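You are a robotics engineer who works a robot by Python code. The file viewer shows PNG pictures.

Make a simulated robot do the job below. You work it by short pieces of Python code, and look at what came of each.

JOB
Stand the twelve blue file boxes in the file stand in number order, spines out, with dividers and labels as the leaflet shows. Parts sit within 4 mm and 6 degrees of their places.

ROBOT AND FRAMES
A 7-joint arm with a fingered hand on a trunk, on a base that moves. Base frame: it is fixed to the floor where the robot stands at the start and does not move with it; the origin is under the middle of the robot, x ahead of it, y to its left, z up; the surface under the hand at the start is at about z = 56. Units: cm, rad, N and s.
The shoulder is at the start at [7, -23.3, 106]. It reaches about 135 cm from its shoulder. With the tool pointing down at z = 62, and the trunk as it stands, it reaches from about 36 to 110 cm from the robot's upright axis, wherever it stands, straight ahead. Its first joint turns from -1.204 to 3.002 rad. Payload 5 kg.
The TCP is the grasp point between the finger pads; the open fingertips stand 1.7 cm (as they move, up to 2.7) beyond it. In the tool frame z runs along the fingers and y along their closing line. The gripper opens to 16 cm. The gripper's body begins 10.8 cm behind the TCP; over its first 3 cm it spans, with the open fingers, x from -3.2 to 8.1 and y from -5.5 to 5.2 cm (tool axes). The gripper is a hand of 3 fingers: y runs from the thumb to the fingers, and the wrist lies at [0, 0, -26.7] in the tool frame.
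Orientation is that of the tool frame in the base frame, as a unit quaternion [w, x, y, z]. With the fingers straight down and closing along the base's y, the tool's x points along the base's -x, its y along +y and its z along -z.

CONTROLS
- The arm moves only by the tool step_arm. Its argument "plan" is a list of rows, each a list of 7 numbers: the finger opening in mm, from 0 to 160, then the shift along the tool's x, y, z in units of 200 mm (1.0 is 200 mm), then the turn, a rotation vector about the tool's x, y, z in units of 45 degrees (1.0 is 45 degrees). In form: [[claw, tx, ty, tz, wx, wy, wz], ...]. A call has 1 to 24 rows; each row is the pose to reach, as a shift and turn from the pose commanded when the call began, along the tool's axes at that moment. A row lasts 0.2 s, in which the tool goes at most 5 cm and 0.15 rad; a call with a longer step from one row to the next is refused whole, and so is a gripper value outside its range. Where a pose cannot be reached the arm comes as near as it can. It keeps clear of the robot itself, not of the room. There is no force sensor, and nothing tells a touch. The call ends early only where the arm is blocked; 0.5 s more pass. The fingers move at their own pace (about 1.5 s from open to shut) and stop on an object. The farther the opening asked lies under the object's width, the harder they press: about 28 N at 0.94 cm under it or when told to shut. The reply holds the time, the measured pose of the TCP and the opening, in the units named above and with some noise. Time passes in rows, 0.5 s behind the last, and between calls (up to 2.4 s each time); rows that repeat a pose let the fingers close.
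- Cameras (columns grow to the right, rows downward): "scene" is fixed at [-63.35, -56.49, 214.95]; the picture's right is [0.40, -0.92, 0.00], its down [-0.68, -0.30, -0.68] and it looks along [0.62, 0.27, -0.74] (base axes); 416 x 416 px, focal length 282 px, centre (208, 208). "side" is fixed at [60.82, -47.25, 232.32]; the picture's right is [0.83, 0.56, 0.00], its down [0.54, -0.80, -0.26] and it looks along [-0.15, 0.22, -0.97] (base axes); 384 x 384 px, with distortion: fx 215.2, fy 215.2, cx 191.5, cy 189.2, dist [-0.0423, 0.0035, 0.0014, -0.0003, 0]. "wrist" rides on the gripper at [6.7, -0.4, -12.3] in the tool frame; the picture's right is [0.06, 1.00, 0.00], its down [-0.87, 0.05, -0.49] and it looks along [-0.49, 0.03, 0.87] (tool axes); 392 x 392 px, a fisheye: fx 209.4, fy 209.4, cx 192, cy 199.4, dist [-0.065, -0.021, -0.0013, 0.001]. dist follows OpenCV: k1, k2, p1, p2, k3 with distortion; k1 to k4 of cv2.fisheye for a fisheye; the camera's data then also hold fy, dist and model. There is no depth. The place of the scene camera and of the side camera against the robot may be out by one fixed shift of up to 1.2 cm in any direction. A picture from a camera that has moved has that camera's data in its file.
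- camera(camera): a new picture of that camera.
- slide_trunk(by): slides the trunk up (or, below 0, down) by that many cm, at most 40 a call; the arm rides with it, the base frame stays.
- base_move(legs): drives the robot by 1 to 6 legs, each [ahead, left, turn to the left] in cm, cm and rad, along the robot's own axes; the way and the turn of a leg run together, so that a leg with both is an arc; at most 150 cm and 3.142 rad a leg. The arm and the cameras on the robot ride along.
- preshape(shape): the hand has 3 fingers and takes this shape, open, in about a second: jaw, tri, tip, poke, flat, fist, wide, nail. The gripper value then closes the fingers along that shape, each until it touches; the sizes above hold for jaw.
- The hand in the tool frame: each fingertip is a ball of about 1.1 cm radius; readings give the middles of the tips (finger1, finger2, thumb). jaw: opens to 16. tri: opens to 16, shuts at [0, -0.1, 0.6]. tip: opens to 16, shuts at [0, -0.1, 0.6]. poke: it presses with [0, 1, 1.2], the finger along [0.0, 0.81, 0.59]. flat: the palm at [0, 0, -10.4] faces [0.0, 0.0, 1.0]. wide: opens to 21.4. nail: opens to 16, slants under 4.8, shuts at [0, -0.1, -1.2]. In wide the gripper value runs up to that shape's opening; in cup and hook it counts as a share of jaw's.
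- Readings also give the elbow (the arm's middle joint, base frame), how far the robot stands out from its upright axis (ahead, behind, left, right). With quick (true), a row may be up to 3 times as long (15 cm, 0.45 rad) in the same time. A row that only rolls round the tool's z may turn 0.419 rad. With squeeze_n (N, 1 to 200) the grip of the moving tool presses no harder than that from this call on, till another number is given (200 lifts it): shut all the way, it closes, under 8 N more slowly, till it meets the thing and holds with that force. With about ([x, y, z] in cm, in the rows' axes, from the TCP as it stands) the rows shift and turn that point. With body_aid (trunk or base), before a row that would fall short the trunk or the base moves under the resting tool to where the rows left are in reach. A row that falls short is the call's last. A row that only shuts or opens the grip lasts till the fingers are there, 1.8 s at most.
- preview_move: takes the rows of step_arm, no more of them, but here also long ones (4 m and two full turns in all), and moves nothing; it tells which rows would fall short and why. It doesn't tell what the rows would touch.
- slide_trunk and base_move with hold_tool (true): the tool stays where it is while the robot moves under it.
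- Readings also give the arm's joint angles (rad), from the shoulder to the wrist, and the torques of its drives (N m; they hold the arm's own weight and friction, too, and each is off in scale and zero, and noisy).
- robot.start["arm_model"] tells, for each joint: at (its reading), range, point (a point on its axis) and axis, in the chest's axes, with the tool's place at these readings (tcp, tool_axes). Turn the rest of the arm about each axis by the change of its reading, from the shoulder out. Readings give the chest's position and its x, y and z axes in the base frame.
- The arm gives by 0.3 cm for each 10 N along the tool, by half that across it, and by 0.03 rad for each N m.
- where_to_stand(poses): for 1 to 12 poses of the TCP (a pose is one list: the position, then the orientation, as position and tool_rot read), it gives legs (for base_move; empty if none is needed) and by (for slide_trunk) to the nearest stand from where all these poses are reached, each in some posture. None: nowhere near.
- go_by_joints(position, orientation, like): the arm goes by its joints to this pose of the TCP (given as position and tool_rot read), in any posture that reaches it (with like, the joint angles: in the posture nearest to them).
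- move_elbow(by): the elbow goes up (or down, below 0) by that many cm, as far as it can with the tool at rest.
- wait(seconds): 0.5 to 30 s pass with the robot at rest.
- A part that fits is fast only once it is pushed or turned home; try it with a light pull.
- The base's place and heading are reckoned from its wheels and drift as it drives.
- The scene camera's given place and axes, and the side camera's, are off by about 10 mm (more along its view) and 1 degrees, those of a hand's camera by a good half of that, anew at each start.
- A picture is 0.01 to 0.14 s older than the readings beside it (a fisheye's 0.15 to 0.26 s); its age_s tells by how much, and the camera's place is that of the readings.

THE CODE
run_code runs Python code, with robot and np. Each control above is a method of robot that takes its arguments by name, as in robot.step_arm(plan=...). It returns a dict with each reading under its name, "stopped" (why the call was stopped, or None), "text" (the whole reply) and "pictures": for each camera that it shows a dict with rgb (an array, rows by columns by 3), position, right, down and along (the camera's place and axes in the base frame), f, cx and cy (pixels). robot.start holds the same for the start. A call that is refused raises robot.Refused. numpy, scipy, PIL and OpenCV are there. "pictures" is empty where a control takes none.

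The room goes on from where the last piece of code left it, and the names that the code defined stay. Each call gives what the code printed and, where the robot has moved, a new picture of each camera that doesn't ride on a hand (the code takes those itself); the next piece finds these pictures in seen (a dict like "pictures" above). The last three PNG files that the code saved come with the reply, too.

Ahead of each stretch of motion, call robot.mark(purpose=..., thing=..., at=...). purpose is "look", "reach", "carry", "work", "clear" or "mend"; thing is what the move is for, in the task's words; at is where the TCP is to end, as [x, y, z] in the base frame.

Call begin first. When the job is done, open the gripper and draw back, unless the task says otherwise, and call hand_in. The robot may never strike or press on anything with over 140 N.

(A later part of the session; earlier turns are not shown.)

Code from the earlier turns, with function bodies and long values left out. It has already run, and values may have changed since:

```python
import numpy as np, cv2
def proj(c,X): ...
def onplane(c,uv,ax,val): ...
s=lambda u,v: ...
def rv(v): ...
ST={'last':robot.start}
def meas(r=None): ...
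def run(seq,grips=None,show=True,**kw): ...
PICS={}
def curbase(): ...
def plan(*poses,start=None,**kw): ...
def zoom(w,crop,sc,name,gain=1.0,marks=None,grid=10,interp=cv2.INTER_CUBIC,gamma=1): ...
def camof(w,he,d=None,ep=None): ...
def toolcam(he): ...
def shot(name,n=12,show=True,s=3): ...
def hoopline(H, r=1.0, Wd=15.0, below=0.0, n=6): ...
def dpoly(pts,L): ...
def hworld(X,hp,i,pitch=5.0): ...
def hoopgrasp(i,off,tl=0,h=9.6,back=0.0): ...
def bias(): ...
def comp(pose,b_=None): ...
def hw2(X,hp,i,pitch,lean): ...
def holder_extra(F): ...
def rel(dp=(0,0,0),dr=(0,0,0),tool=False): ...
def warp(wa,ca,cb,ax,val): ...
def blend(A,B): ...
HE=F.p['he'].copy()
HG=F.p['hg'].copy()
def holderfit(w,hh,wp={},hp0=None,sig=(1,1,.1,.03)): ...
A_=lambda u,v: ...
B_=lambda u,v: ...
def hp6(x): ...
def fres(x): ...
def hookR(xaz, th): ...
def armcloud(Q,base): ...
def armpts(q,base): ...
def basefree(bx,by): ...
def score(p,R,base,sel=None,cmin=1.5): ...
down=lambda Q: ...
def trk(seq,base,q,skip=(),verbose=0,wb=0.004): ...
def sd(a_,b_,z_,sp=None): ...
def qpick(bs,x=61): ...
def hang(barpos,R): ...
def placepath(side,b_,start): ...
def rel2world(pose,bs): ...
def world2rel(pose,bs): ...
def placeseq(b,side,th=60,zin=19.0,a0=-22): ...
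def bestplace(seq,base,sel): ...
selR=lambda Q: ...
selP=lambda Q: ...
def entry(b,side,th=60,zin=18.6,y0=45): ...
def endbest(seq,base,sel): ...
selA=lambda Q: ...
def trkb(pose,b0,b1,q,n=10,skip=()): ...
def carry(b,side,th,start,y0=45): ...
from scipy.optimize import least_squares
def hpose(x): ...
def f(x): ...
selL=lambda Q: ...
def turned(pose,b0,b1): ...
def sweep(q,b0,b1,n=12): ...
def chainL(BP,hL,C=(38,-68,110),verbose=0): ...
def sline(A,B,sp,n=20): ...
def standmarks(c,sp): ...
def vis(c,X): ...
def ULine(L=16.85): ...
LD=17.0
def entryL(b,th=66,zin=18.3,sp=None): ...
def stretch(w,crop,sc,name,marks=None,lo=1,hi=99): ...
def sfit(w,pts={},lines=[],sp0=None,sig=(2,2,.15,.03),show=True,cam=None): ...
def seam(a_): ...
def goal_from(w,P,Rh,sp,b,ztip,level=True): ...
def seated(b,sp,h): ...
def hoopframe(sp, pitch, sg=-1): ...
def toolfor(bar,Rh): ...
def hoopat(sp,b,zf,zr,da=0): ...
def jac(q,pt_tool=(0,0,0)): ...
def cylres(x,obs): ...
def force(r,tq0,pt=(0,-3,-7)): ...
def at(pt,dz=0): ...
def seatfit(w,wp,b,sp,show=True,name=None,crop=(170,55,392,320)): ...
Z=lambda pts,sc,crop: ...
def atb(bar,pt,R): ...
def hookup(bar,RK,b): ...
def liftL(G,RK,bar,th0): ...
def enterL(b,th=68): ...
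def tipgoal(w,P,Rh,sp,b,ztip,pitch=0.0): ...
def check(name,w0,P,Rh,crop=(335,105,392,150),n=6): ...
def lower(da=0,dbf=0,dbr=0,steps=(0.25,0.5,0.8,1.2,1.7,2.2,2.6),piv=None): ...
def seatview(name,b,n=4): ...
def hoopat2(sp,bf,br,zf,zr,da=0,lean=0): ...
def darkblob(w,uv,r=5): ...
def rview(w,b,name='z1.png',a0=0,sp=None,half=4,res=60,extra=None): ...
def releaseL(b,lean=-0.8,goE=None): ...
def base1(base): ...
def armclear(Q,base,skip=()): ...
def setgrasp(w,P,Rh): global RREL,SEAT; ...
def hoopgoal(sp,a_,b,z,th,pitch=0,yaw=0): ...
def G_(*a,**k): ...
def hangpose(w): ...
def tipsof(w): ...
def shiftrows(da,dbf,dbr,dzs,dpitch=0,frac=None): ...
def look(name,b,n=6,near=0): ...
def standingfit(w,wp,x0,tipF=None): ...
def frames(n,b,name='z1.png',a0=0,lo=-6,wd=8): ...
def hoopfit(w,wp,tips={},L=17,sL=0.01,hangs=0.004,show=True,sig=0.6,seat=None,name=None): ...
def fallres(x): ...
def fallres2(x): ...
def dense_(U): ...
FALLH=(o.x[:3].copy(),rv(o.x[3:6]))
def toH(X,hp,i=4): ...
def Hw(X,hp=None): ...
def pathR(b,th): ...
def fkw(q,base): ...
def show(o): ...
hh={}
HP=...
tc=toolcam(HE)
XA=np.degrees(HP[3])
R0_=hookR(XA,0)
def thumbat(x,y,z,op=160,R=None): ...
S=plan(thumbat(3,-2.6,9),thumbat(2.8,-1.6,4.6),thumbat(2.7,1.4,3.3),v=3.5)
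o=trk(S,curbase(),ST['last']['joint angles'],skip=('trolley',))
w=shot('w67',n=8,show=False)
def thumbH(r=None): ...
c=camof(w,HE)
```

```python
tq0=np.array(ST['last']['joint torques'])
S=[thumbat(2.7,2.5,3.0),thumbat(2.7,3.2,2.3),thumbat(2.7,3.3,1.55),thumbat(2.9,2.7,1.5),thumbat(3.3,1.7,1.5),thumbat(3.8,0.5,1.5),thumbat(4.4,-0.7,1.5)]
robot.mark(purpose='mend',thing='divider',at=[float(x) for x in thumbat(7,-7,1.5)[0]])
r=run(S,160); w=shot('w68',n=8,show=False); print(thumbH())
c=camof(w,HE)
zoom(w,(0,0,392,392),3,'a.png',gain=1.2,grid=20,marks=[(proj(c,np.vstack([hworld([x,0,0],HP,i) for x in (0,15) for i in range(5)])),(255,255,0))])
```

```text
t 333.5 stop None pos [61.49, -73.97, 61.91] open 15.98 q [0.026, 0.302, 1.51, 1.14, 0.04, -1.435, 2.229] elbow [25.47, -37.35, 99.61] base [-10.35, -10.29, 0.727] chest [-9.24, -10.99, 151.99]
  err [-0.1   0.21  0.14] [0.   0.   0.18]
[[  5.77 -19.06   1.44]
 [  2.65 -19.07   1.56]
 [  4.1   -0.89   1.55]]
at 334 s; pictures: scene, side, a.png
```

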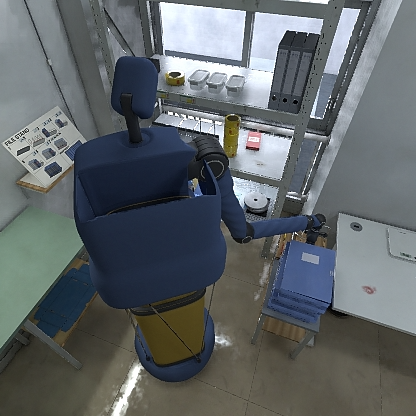

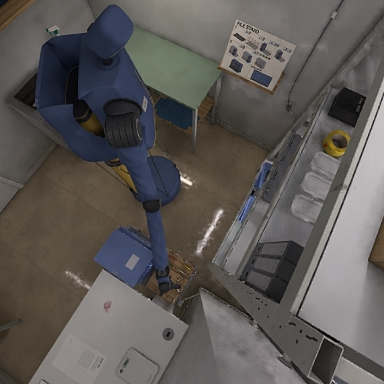

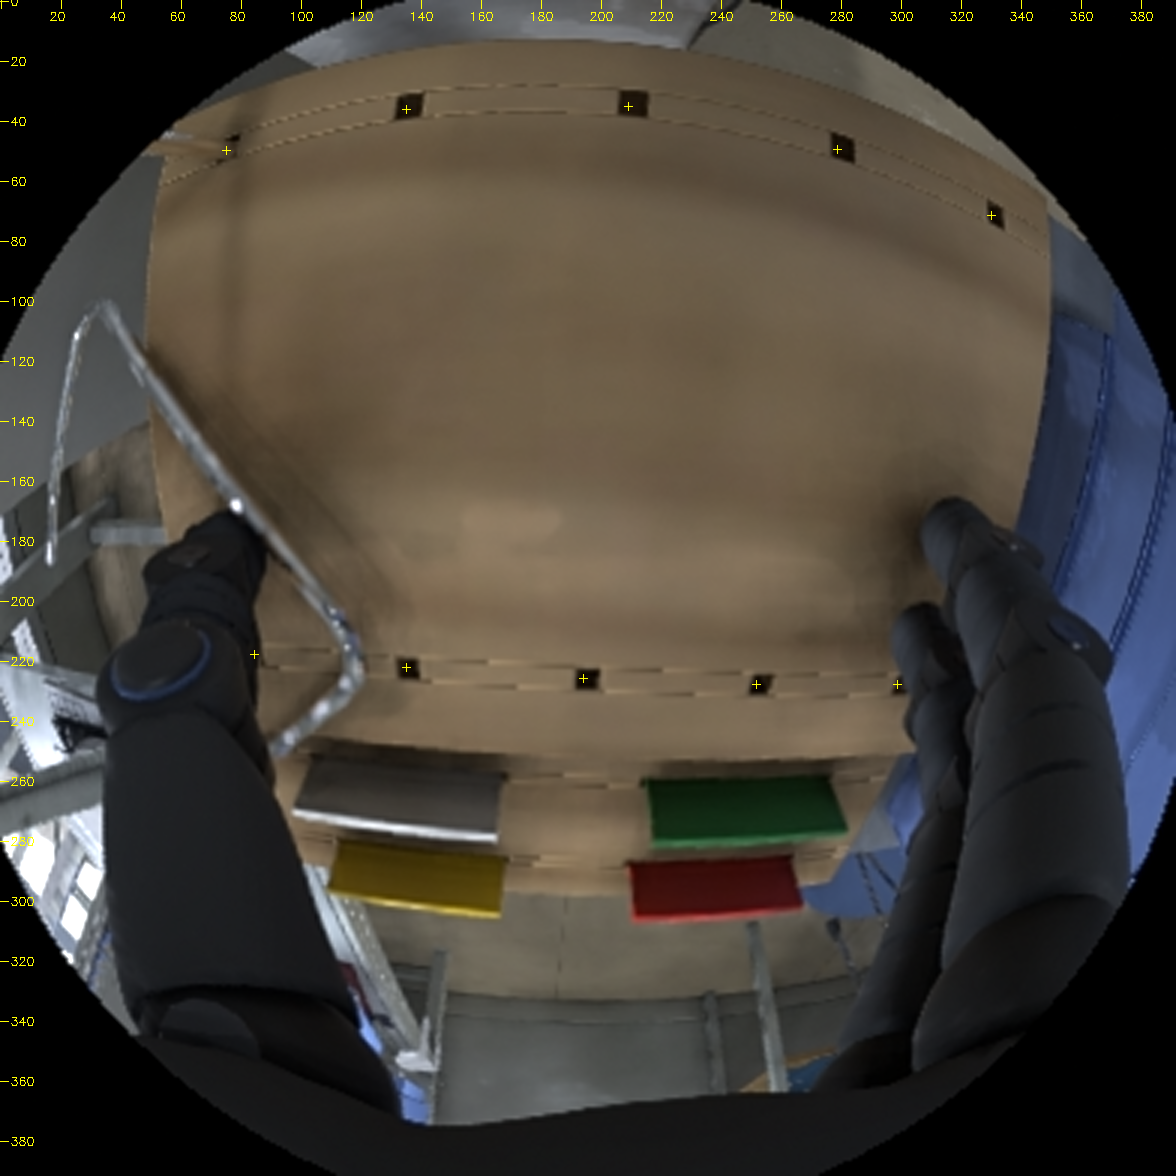

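```python
def fallfit(w,pts,tips={},init=None,contacts=True,show=True):
    c=camof(w,HE); P0,R0=FALLH if init is None else init
    def f(x):
        U=ULine(LD)@(rv(x[3:])@R0).T+P0+x[:3]; Up=proj(c,hworld(U,HP,4)); out=[dpoly(pts,Up)/.8]+[(Up[j]-uv)/1.5 for j,uv in tips.items()]+[x[:3]/8,x[3:]/.8]
        if contacts:
            D=dense_(U); on=(D[:,1]<2.5)&(D[:,0]>-3)
            if on.any(): out.append([(D[on,2].min()-0.28)/.15])
            else: out.append([0])
        return np.concatenate(out)
    o=least_squares(f,np.zeros(6)); F=(P0+o.x[:3],rv(o.x[3:])@R0); U=ULine(LD)@F[1].T+F[0]
    print('rms %.2f'%np.sqrt((o.fun**2).mean()),'tilt %.0f'%np.degrees(np.arccos(abs(F[1][2,1]))),'phi %.0f'%np.degrees(np.arctan2(F[1][1,0],F[1][0,0])),'com',(F[0]-5.9*F[1][:,2]).round(1)); print(U[[0,9,14,23,28,-1]].round(1))
    if show: zoom(w,(0,0,392,392),3,'a.png',gain=1.3,grid=20,marks=[(proj(c,hworld(dense_(U),HP,4)),(0,255,0),1)])
    return F
FALLH=fallfit(w,Z([(62,430),(77,335),(103,305),(140,372),(190,440),(236,505),(290,570),(335,618),(355,660),(345,692),(322,712),(283,745)],3,(0,0)),{-1:s(50,562)})
```

```text
rms 0.65 tilt 21 phi 45 com [ 2.9  3.9 -0.7]
[[-10.2   5.7  -2.8]
 [  0.4  -3.8   1.8]
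 [  3.2  -3.7   2.1]
 [ 10.9   4.    0.2]
 [ 10.9   6.6  -0.7]
 [  0.2  16.1  -5.4]]
at 334 s; pictures: a.png
```

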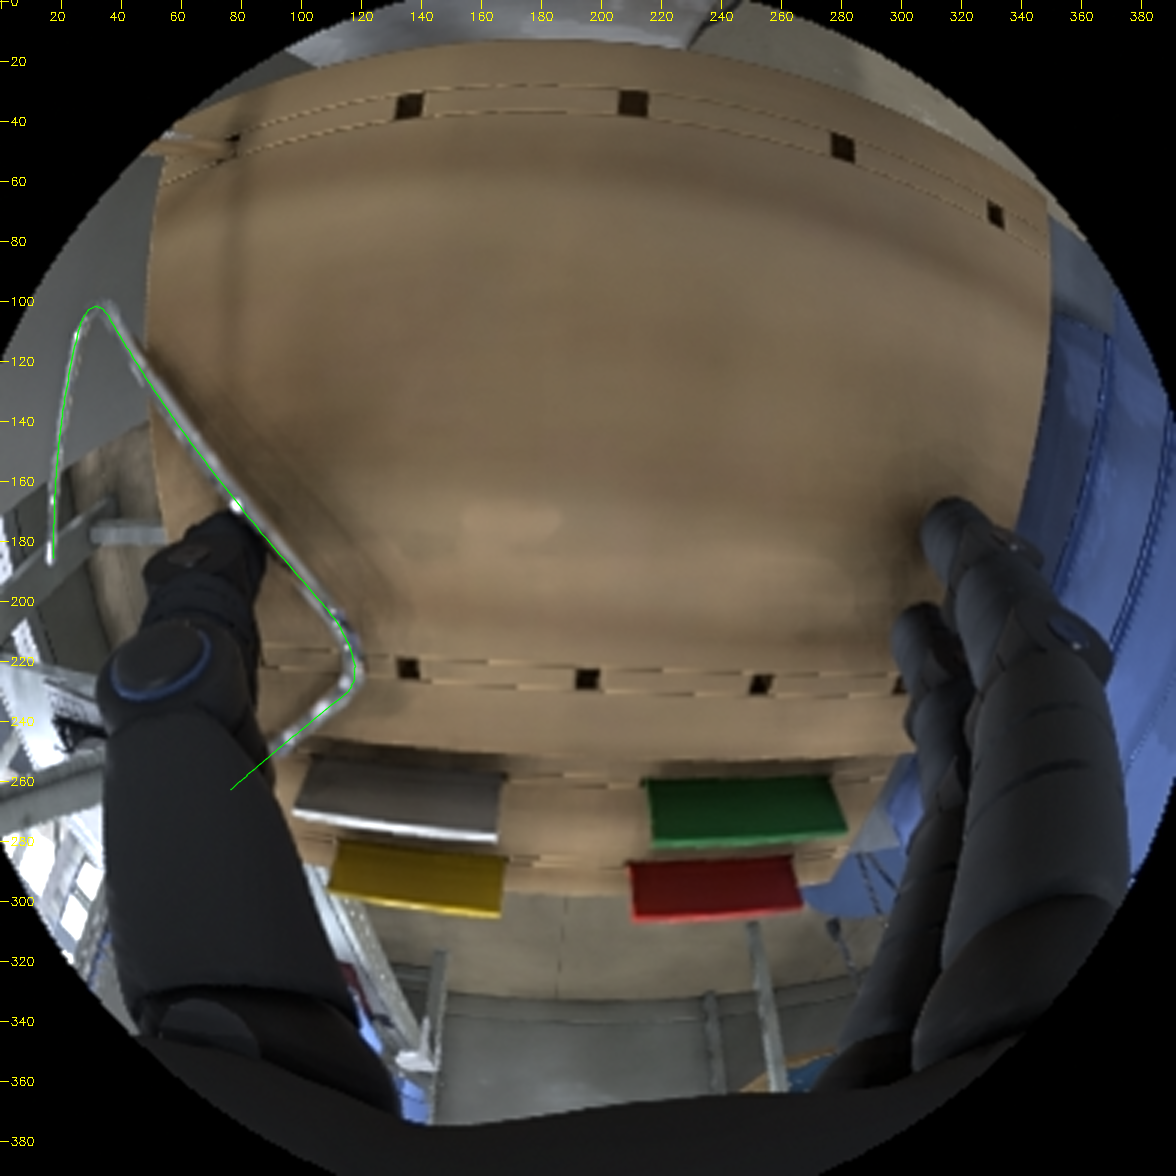

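```python
ops=[155,148,140]; S=[thumbat(4.8,-1.8,1.5,155),thumbat(5.3,-3.0,1.45,148),thumbat(5.7,-4.0,1.4,140)]
r=run(S,ops); w=shot('w69',n=8,show=False); print(thumbH())
zoom(w,(0,0,392,392),3,'a.png',gain=1.3,grid=20)
```

```text
t 334.6 stop None pos [59.41, -75.43, 61.61] open 15.81 q [0.014, 0.297, 1.548, 1.143, 0.031, -1.433, 2.201] elbow [24.36, -37.59, 99.53] base [-10.35, -10.29, 0.727] chest [-9.27, -10.98, 151.99]
  err [ 0.01  0.23 -0.06] [-0.08 -0.08  0.35]
[[  7.02 -20.29   0.82]
 [  4.07 -20.31   0.76]
 [  5.35  -4.06   0.94]]
at 335 s; pictures: scene, side, a.png
```

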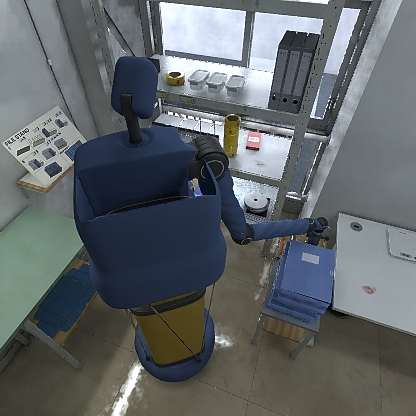

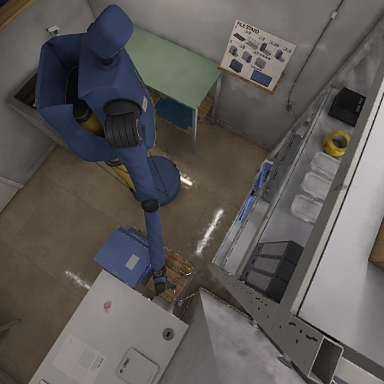

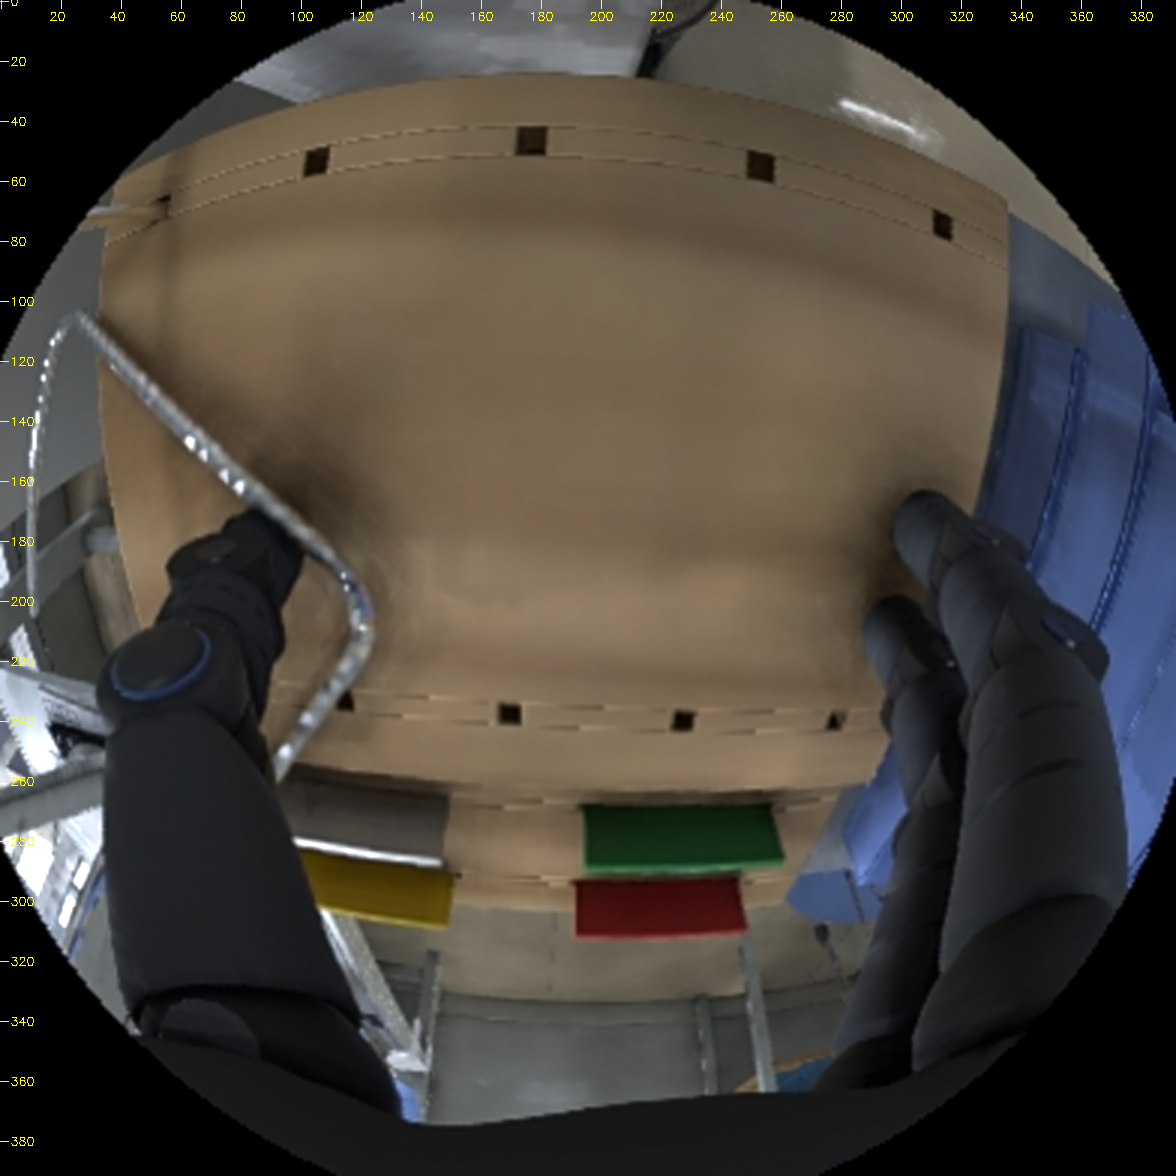

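```python
print(ST['last']['fingertips'],ST['last']['joint torques'],tq0)
FALLH=fallfit(w,Z([(32,480),(42,390),(58,335),(80,316),(120,355),(190,432),(240,482),(300,535),(345,578),(364,622),(350,668),(318,712),(285,760)],3,(0,0)),{-1:s(34,612)})
```

```text
[[1.5, 8.13, 1.01], [-1.45, 8.13, 1.07], [-0.08, -8.11, 0.91]] [-1.41, 36.48, -1.97, 16.69, 0.39, 0.01, 0.2] [ 4.52 37.96 -1.5  16.81  0.04 -0.04  0.07]
rms 0.36 tilt 13 phi 53 com [4.3 1.6 0. ]
[[-9.   2.2 -0.9]
 [ 2.9 -6.5  1.7]
 [ 5.7 -6.1  1.7]
 [12.3  2.5  0.3]
 [11.9  5.3 -0.3]
 [ 0.  14.  -2.9]]
at 335 s; pictures: a.png
```

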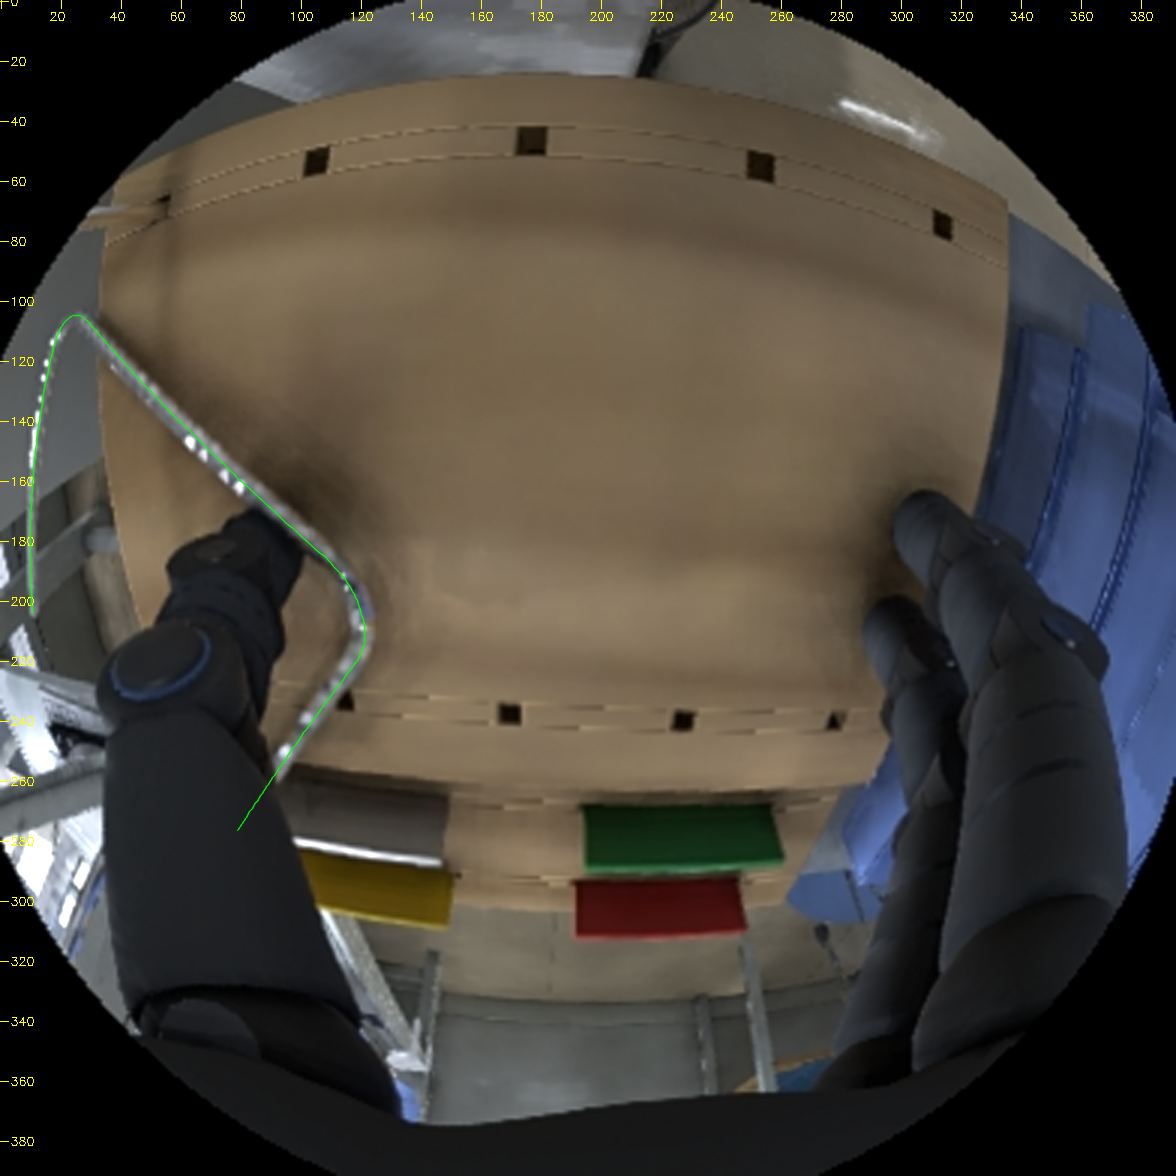

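```python
S=[thumbat(6.2,-2.7,1.7,140),thumbat(7.5,-0.6,1.7,140),thumbat(8.9,1.2,1.6,140),thumbat(9.8,0.7,1.55,140),thumbat(10.1,-0.6,1.55,140),thumbat(10.2,-2.0,1.55,140),thumbat(10.2,-3.4,1.55,140)]
r=run(S,140); w=shot('w70',n=8,show=False); print(thumbH())
zoom(w,(0,0,392,392),3,'a.png',gain=1.3,grid=20)
```

```text
t 336.5 stop None pos [60.22, -80.07, 61.82] open 14.07 q [0.0, 0.377, 1.585, 1.033, 0.002, -1.401, 2.197] elbow [26.72, -41.67, 101.05] base [-10.35, -10.29, 0.727] chest [-9.35, -10.96, 151.97]
  err [-0.14  0.03 -0.  ] [ 0.09 -0.24  0.18]
[[ 11.68 -19.8    1.34]
 [  8.59 -19.73   1.22]
 [ 10.11  -3.38   1.59]]
at 337 s; pictures: scene, side, a.png
```

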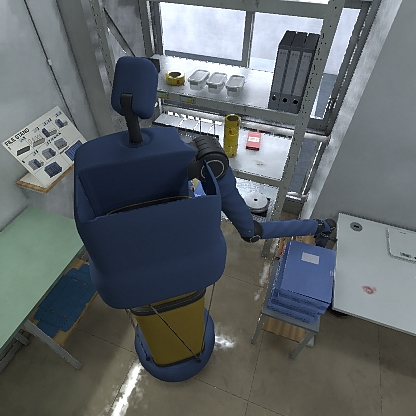

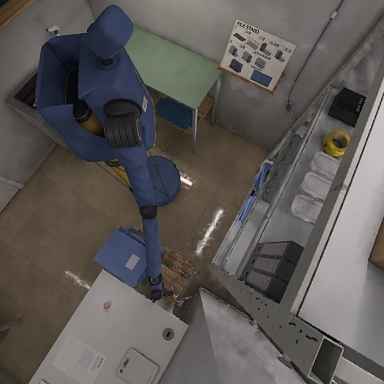

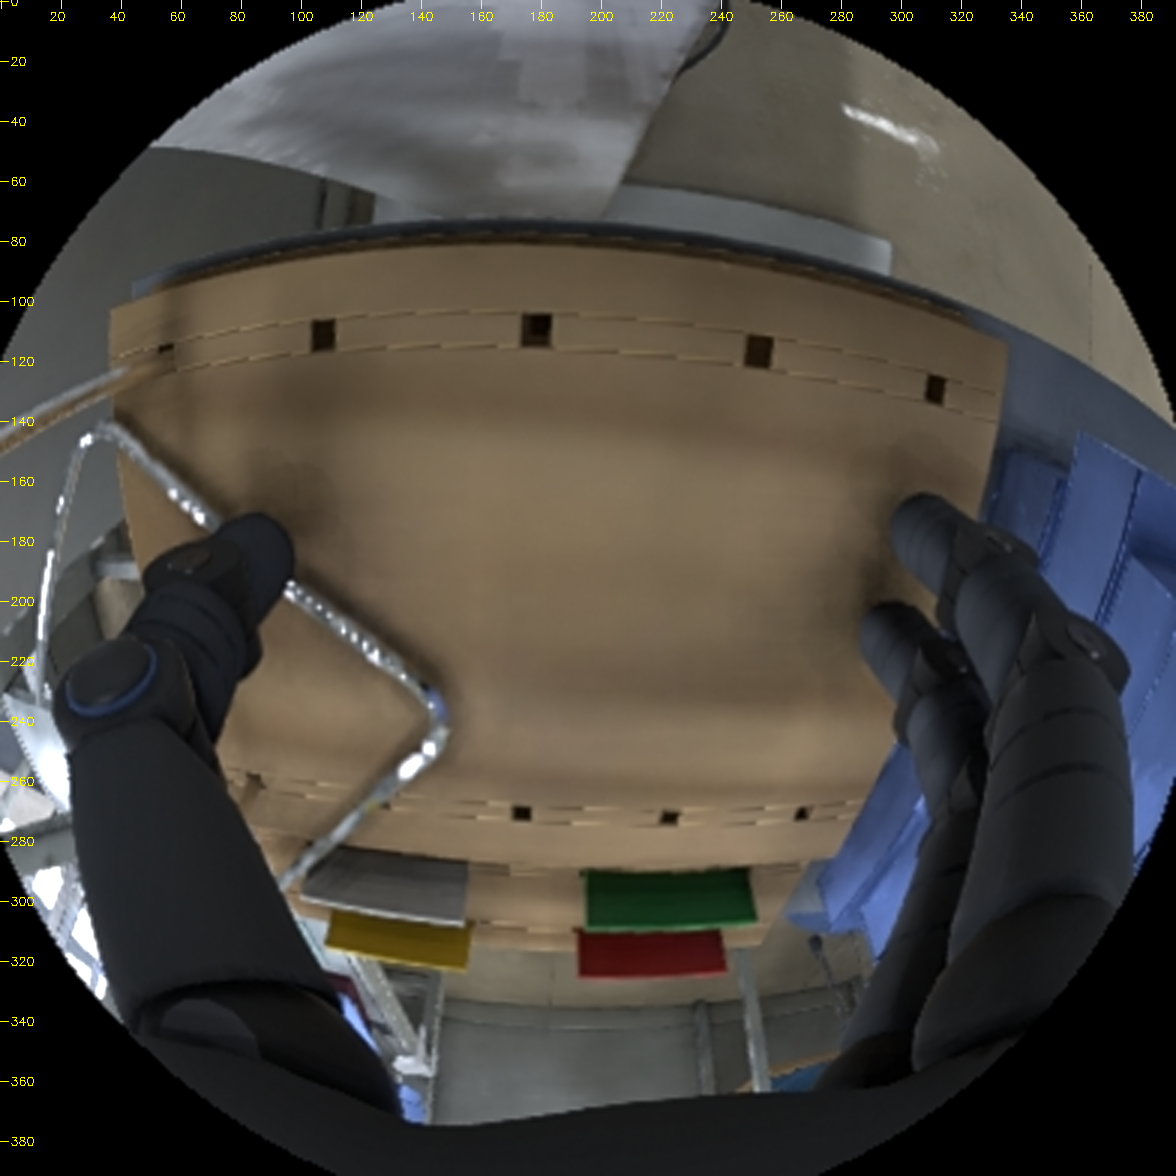

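```python
hh={k:s(*uv) for k,uv in {('B',3):(323,335),('B',2):(537,330),('B',1):(759,351),('B',0):(935,389),('F',2):(521,814),('F',1):(670,818),('F',0):(802,814)}.items()}
hp70,_=holderfit(w,hh,sig=(1,1,1,.03)); HPold=HP.copy(); HP=hp70; print(thumbH())
FALLH=fallfit(w,Z([(42,620),(50,560),(62,505),(85,442),(110,432),(145,462),(200,517),(295,593),(370,650),(420,685),(440,715),(432,748),(410,768),(350,820),(295,875)],3,(0,0)),{})
c=camof(w,HE); print('edge',toH(onplane(c,Z([(110,312),(116,440),(140,550),(1005,345),(985,510)],3,(0,0)),2,HP[2]),HP))
```

```text
hp [ 51.1  -70.7   59.78  -1.49] [0.04 0.04 0.04 0.  ] lean [0. 0. 0. 0. 0.] res [-0.4 -0.3 -0.5 -0.2  0.2  0.4  0.3  0.7  0.5 -0.4 -0.4 -0.2  0.4 -0.5]
[[ 11.58 -19.7    1.34]
 [  8.49 -19.64   1.21]
 [  9.99  -3.28   1.59]]
rms 0.52 tilt 1 phi 51 com [4.7 1.1 0.3]
[[-8.6  2.2  0.1]
 [ 3.1 -7.2  0.4]
 [ 5.9 -6.9  0.5]
 [12.8  1.7  0.4]
 [12.5  4.5  0.3]
 [ 0.8 13.9  0. ]]
edge [[ 16.83   2.41   0.  ]
 [ 12.83   2.36   0.  ]
 [  9.25   2.08   0.  ]
 [ 16.93 -22.31   0.  ]
 [ 12.   -22.76   0.  ]]
at 337 s; pictures: a.png
```

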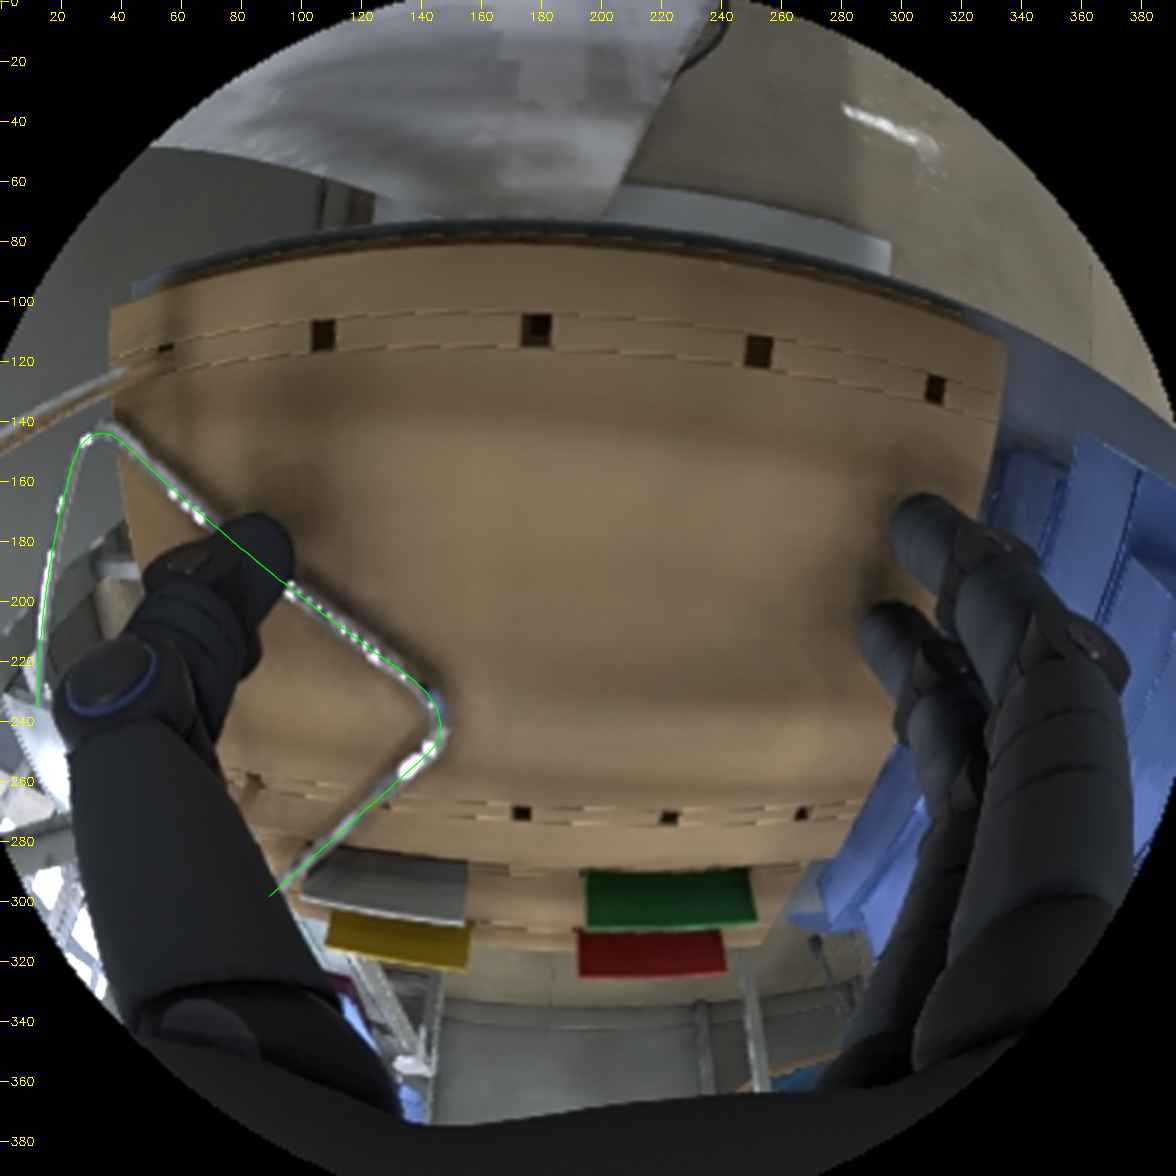

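```python
print(ST['last']['fingertips'])
Rt=hookR(XA,-1.5); print(Rt@[0,-8.2,0])
if (Rt@[0,-8.2,0])[2]>0: Rt=hookR(XA,1.5)
def th2(x,y,z): return (Hw([x,y,z])-Rt@[0,-8.2,0.85],Rt)
S=[th2(9.9,-3.2,2.2),th2(9.2,-1.2,2.3),th2(8.8,0.4,2.0),th2(8.9,0.5,1.2),th2(9.2,-0.5,1.15),th2(9.4,-1.8,1.15),th2(9.5,-3.2,1.15),th2(9.5,-4.6,1.15),th2(9.5,-5.8,1.15)]
r=run(S,140); w=shot('w71',n=8,show=False); print(thumbH(),r['fingertips'])
zoom(w,(0,0,392,392),3,'a.png',gain=1.3,grid=20)
```

```text
[[1.49, 8.07, 0.67], [-1.6, 7.99, 0.8], [-0.03, -8.36, 0.49]]
[ 8.17  0.66 -0.21]
t 338.9 stop None pos [57.84, -79.76, 62.04] open 14.07 q [-0.021, 0.349, 1.585, 1.075, -0.019, -1.431, 2.217] elbow [25.02, -40.72, 100.66] base [-10.35, -10.29, 0.727] chest [-9.37, -10.94, 152.02]
  err [-0.01 -0.05  0.05] [ 0.16 -0.44  0.34]
[[ 11.11 -22.06   1.74]
 [  8.02 -22.01   1.61]
 [  9.52  -5.85   1.54]] [[1.49, 8.07, 0.67], [-1.6, 7.99, 0.8], [0.02, -8.15, 0.57]]
at 339 s; pictures: scene, side, a.png
```

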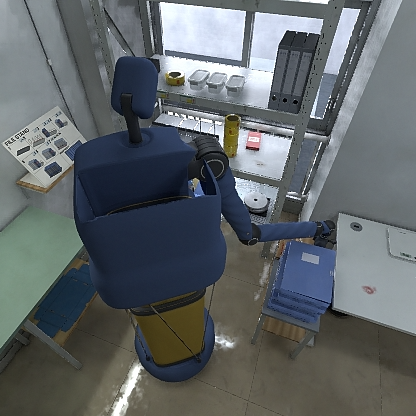

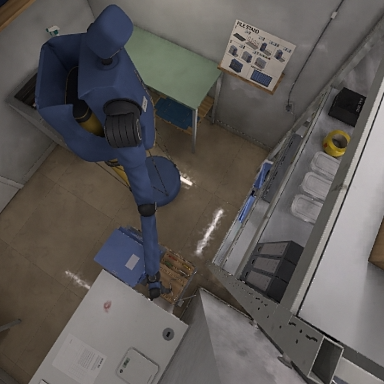

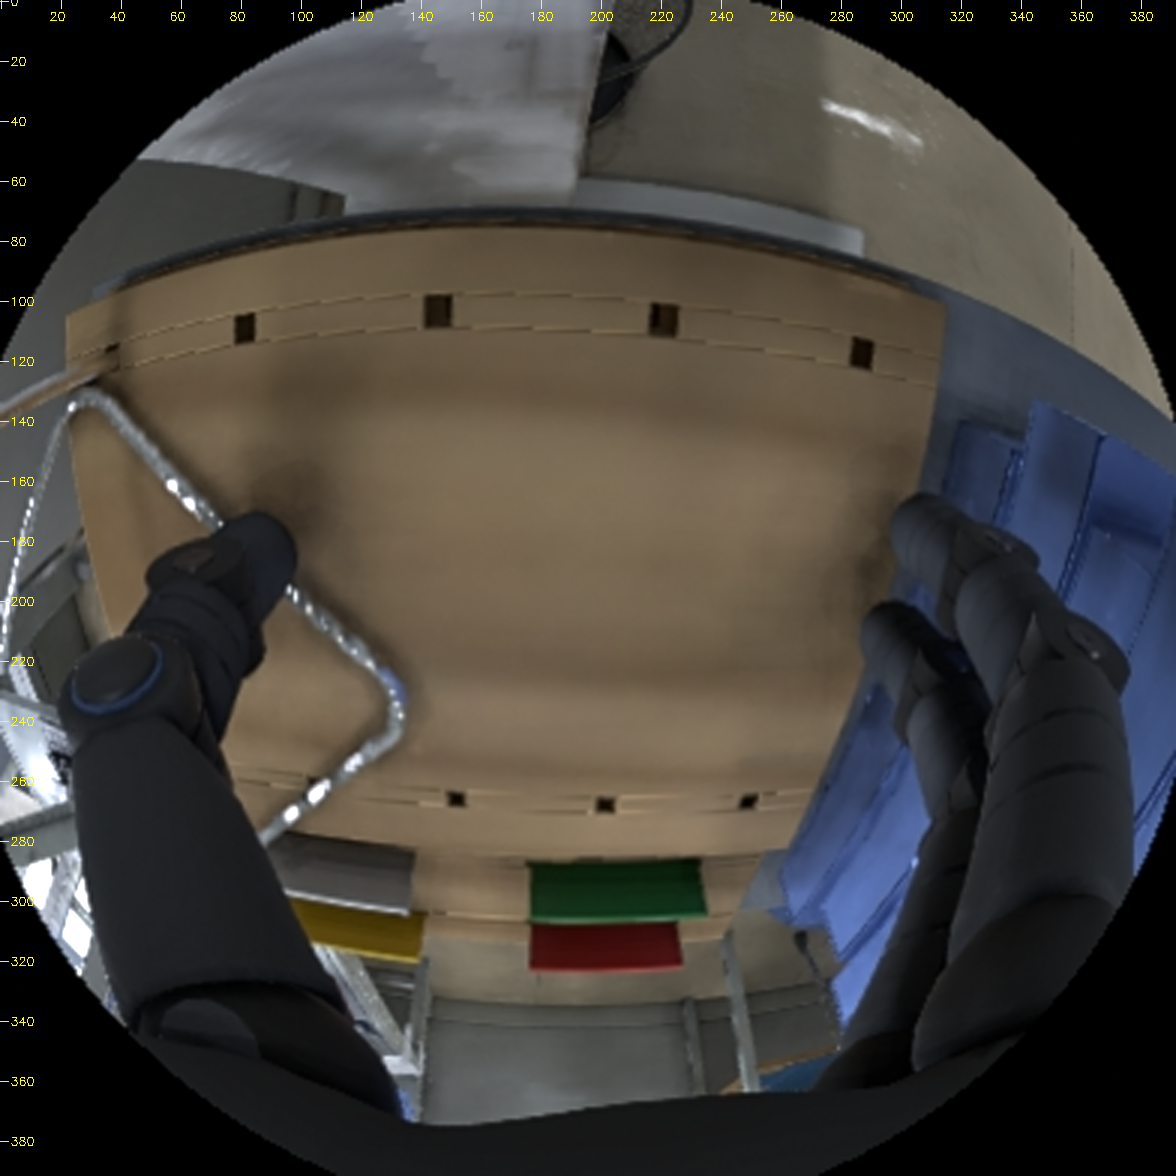

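```python
FALLH=fallfit(w,Z([(6,635),(15,575),(30,505),(50,450),(72,408),(92,396),(125,425),(175,486),(210,520),(297,598),(340,636),(380,675),(398,705),(385,740),(350,768),(318,793),(275,830)],3,(0,0)),{})
```

```text
rms 0.51 tilt 1 phi 46 com [ 5.3 -0.   0.4]
[[-7.9  2.4  0.5]
 [ 2.8 -8.1  0.4]
 [ 5.6 -8.1  0.4]
 [13.3 -0.2  0.3]
 [13.3  2.6  0.3]
 [ 2.6 13.1  0.3]]
at 339 s; pictures: a.png
```

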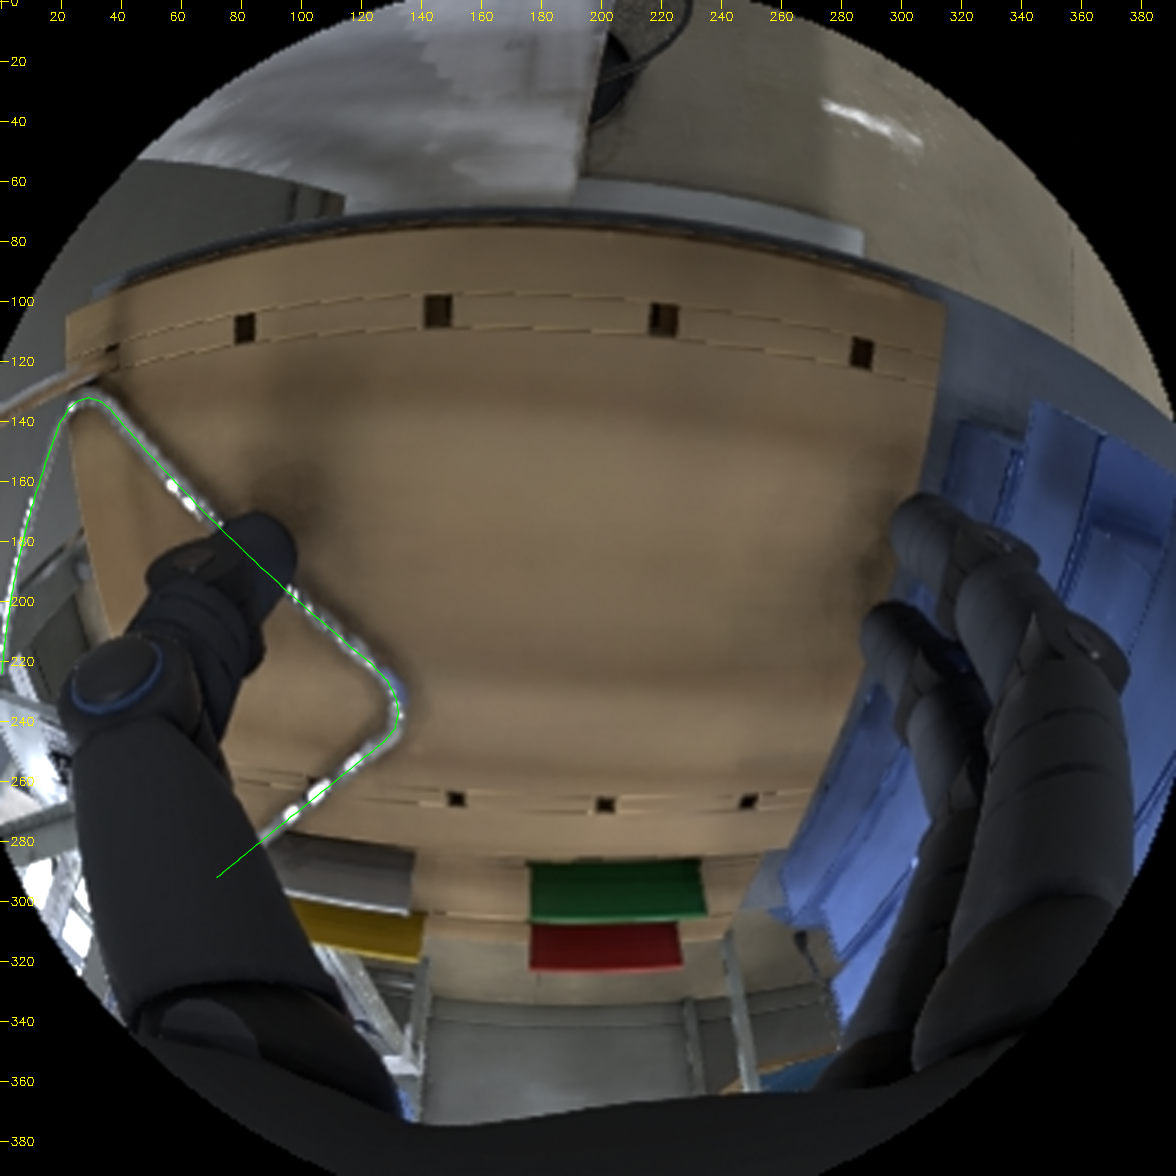

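```python
Rt=hookR(XA,-3)
def th2(x,y,z,op=120): return (Hw([x,y,z])-Rt@[0,-(op/20+1.2),0.56],Rt)
S=[th2(9.4,-5.6,2.3,135),th2(9.2,-3.6,2.6,125),th2(9.0,-1.6,2.4),th2(9.0,-1.3,1.7),th2(9.0,-1.4,1.05),th2(9.1,-2.4,1.0),th2(9.1,-3.6,1.0),th2(9.1,-4.9,1.0),th2(9.0,-6.2,1.0),th2(9.0,-7.2,1.0)]
r=run(S,[130,120]+[120]*8); w=shot('w72',n=8,show=False); print(thumbH(),r['fingertips'])
zoom(w,(0,0,392,392),3,'a.png',gain=1.3,grid=20)
```

```text
t 341.4 stop None pos [57.35, -79.28, 61.99] open 12.13 q [-0.024, 0.342, 1.56, 1.084, 0.03, -1.447, 2.19] elbow [24.56, -40.7, 100.54] base [-10.35, -10.29, 0.727] chest [-9.39, -10.97, 152.09]
  err [-0.08 -0.04  0.28] [ 0.23 -0.64  0.18]
[[ 10.54 -21.56   1.73]
 [  7.61 -21.44   1.8 ]
 [  9.01  -7.18   1.43]] [[1.47, 7.1, 0.77], [-1.46, 6.97, 0.7], [0.0, -7.29, 0.48]]
at 341 s; pictures: scene, side, a.png
```

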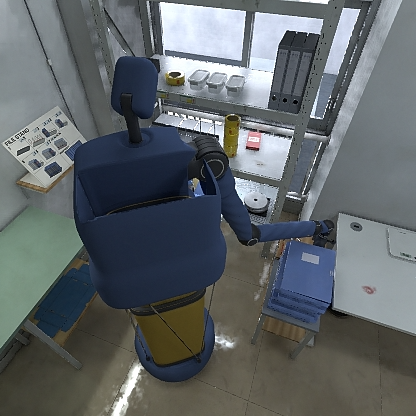

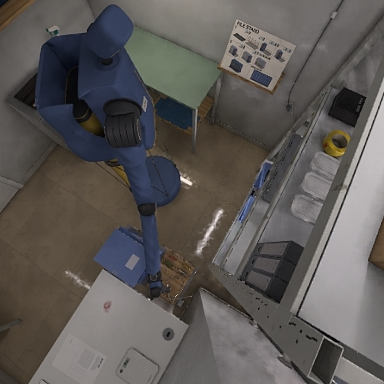

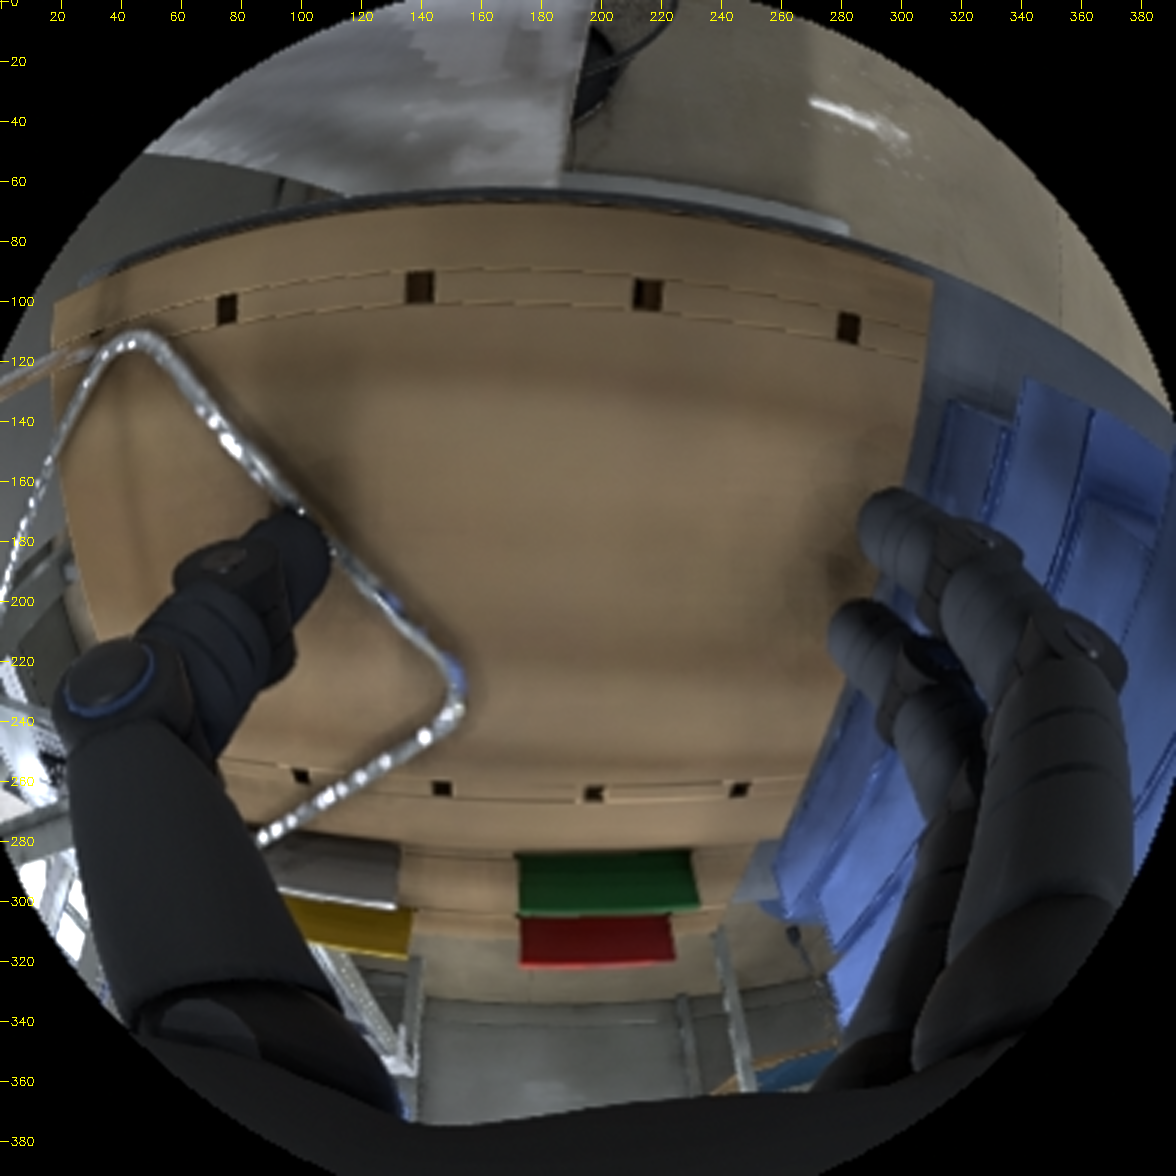

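```python
hh={k:s(*uv) for k,uv in {('B',3):(227,309),('B',2):(420,287),('B',1):(648,294),('B',0):(848,327),('F',3):(302,776),('F',2):(442,789),('F',1):(594,794),('F',0):(739,790)}.items()}
hp72,_=holderfit(w,hh,sig=(1,1,1,.03)); HP=hp72
FALLH=fallfit(w,Z([(6,590),(32,505),(60,430),(98,365),(135,340),(170,362),(205,410),(235,448),(290,502),(345,562),(392,603),(440,650),(458,690),(425,737),(370,772),(325,798),(265,836)],3,(0,0)),{})
print(force(ST['last'],tq0,(0,-7,0)))
```

```text
hp [ 50.85 -70.76  59.81  -1.49] [0.03 0.03 0.04 0.  ] lean [0. 0. 0. 0. 0.] res [-0.4 -0.1 -0.3  0.  -0.2  0.1  0.5  0.8 -0.3 -0.1 -0.1 -0.2  0.3 -0.4  0.3 -0.5]
rms 0.56 tilt 1 phi 41 com [ 6.1 -2.3  0.3]
[[ -6.9   1.2   0.1]
 [  3.  -10.2   0.3]
 [  5.8 -10.4   0.4]
 [ 14.1  -3.1   0.5]
 [ 14.3  -0.3   0.5]
 [  4.5  11.    0.3]]
(array([-4.8, -4. , -1.4]), array([-6.6, -1.1,  0.9, -1.2,  0.3, -0.1,  0. ]))
at 341 s; pictures: a.png
```

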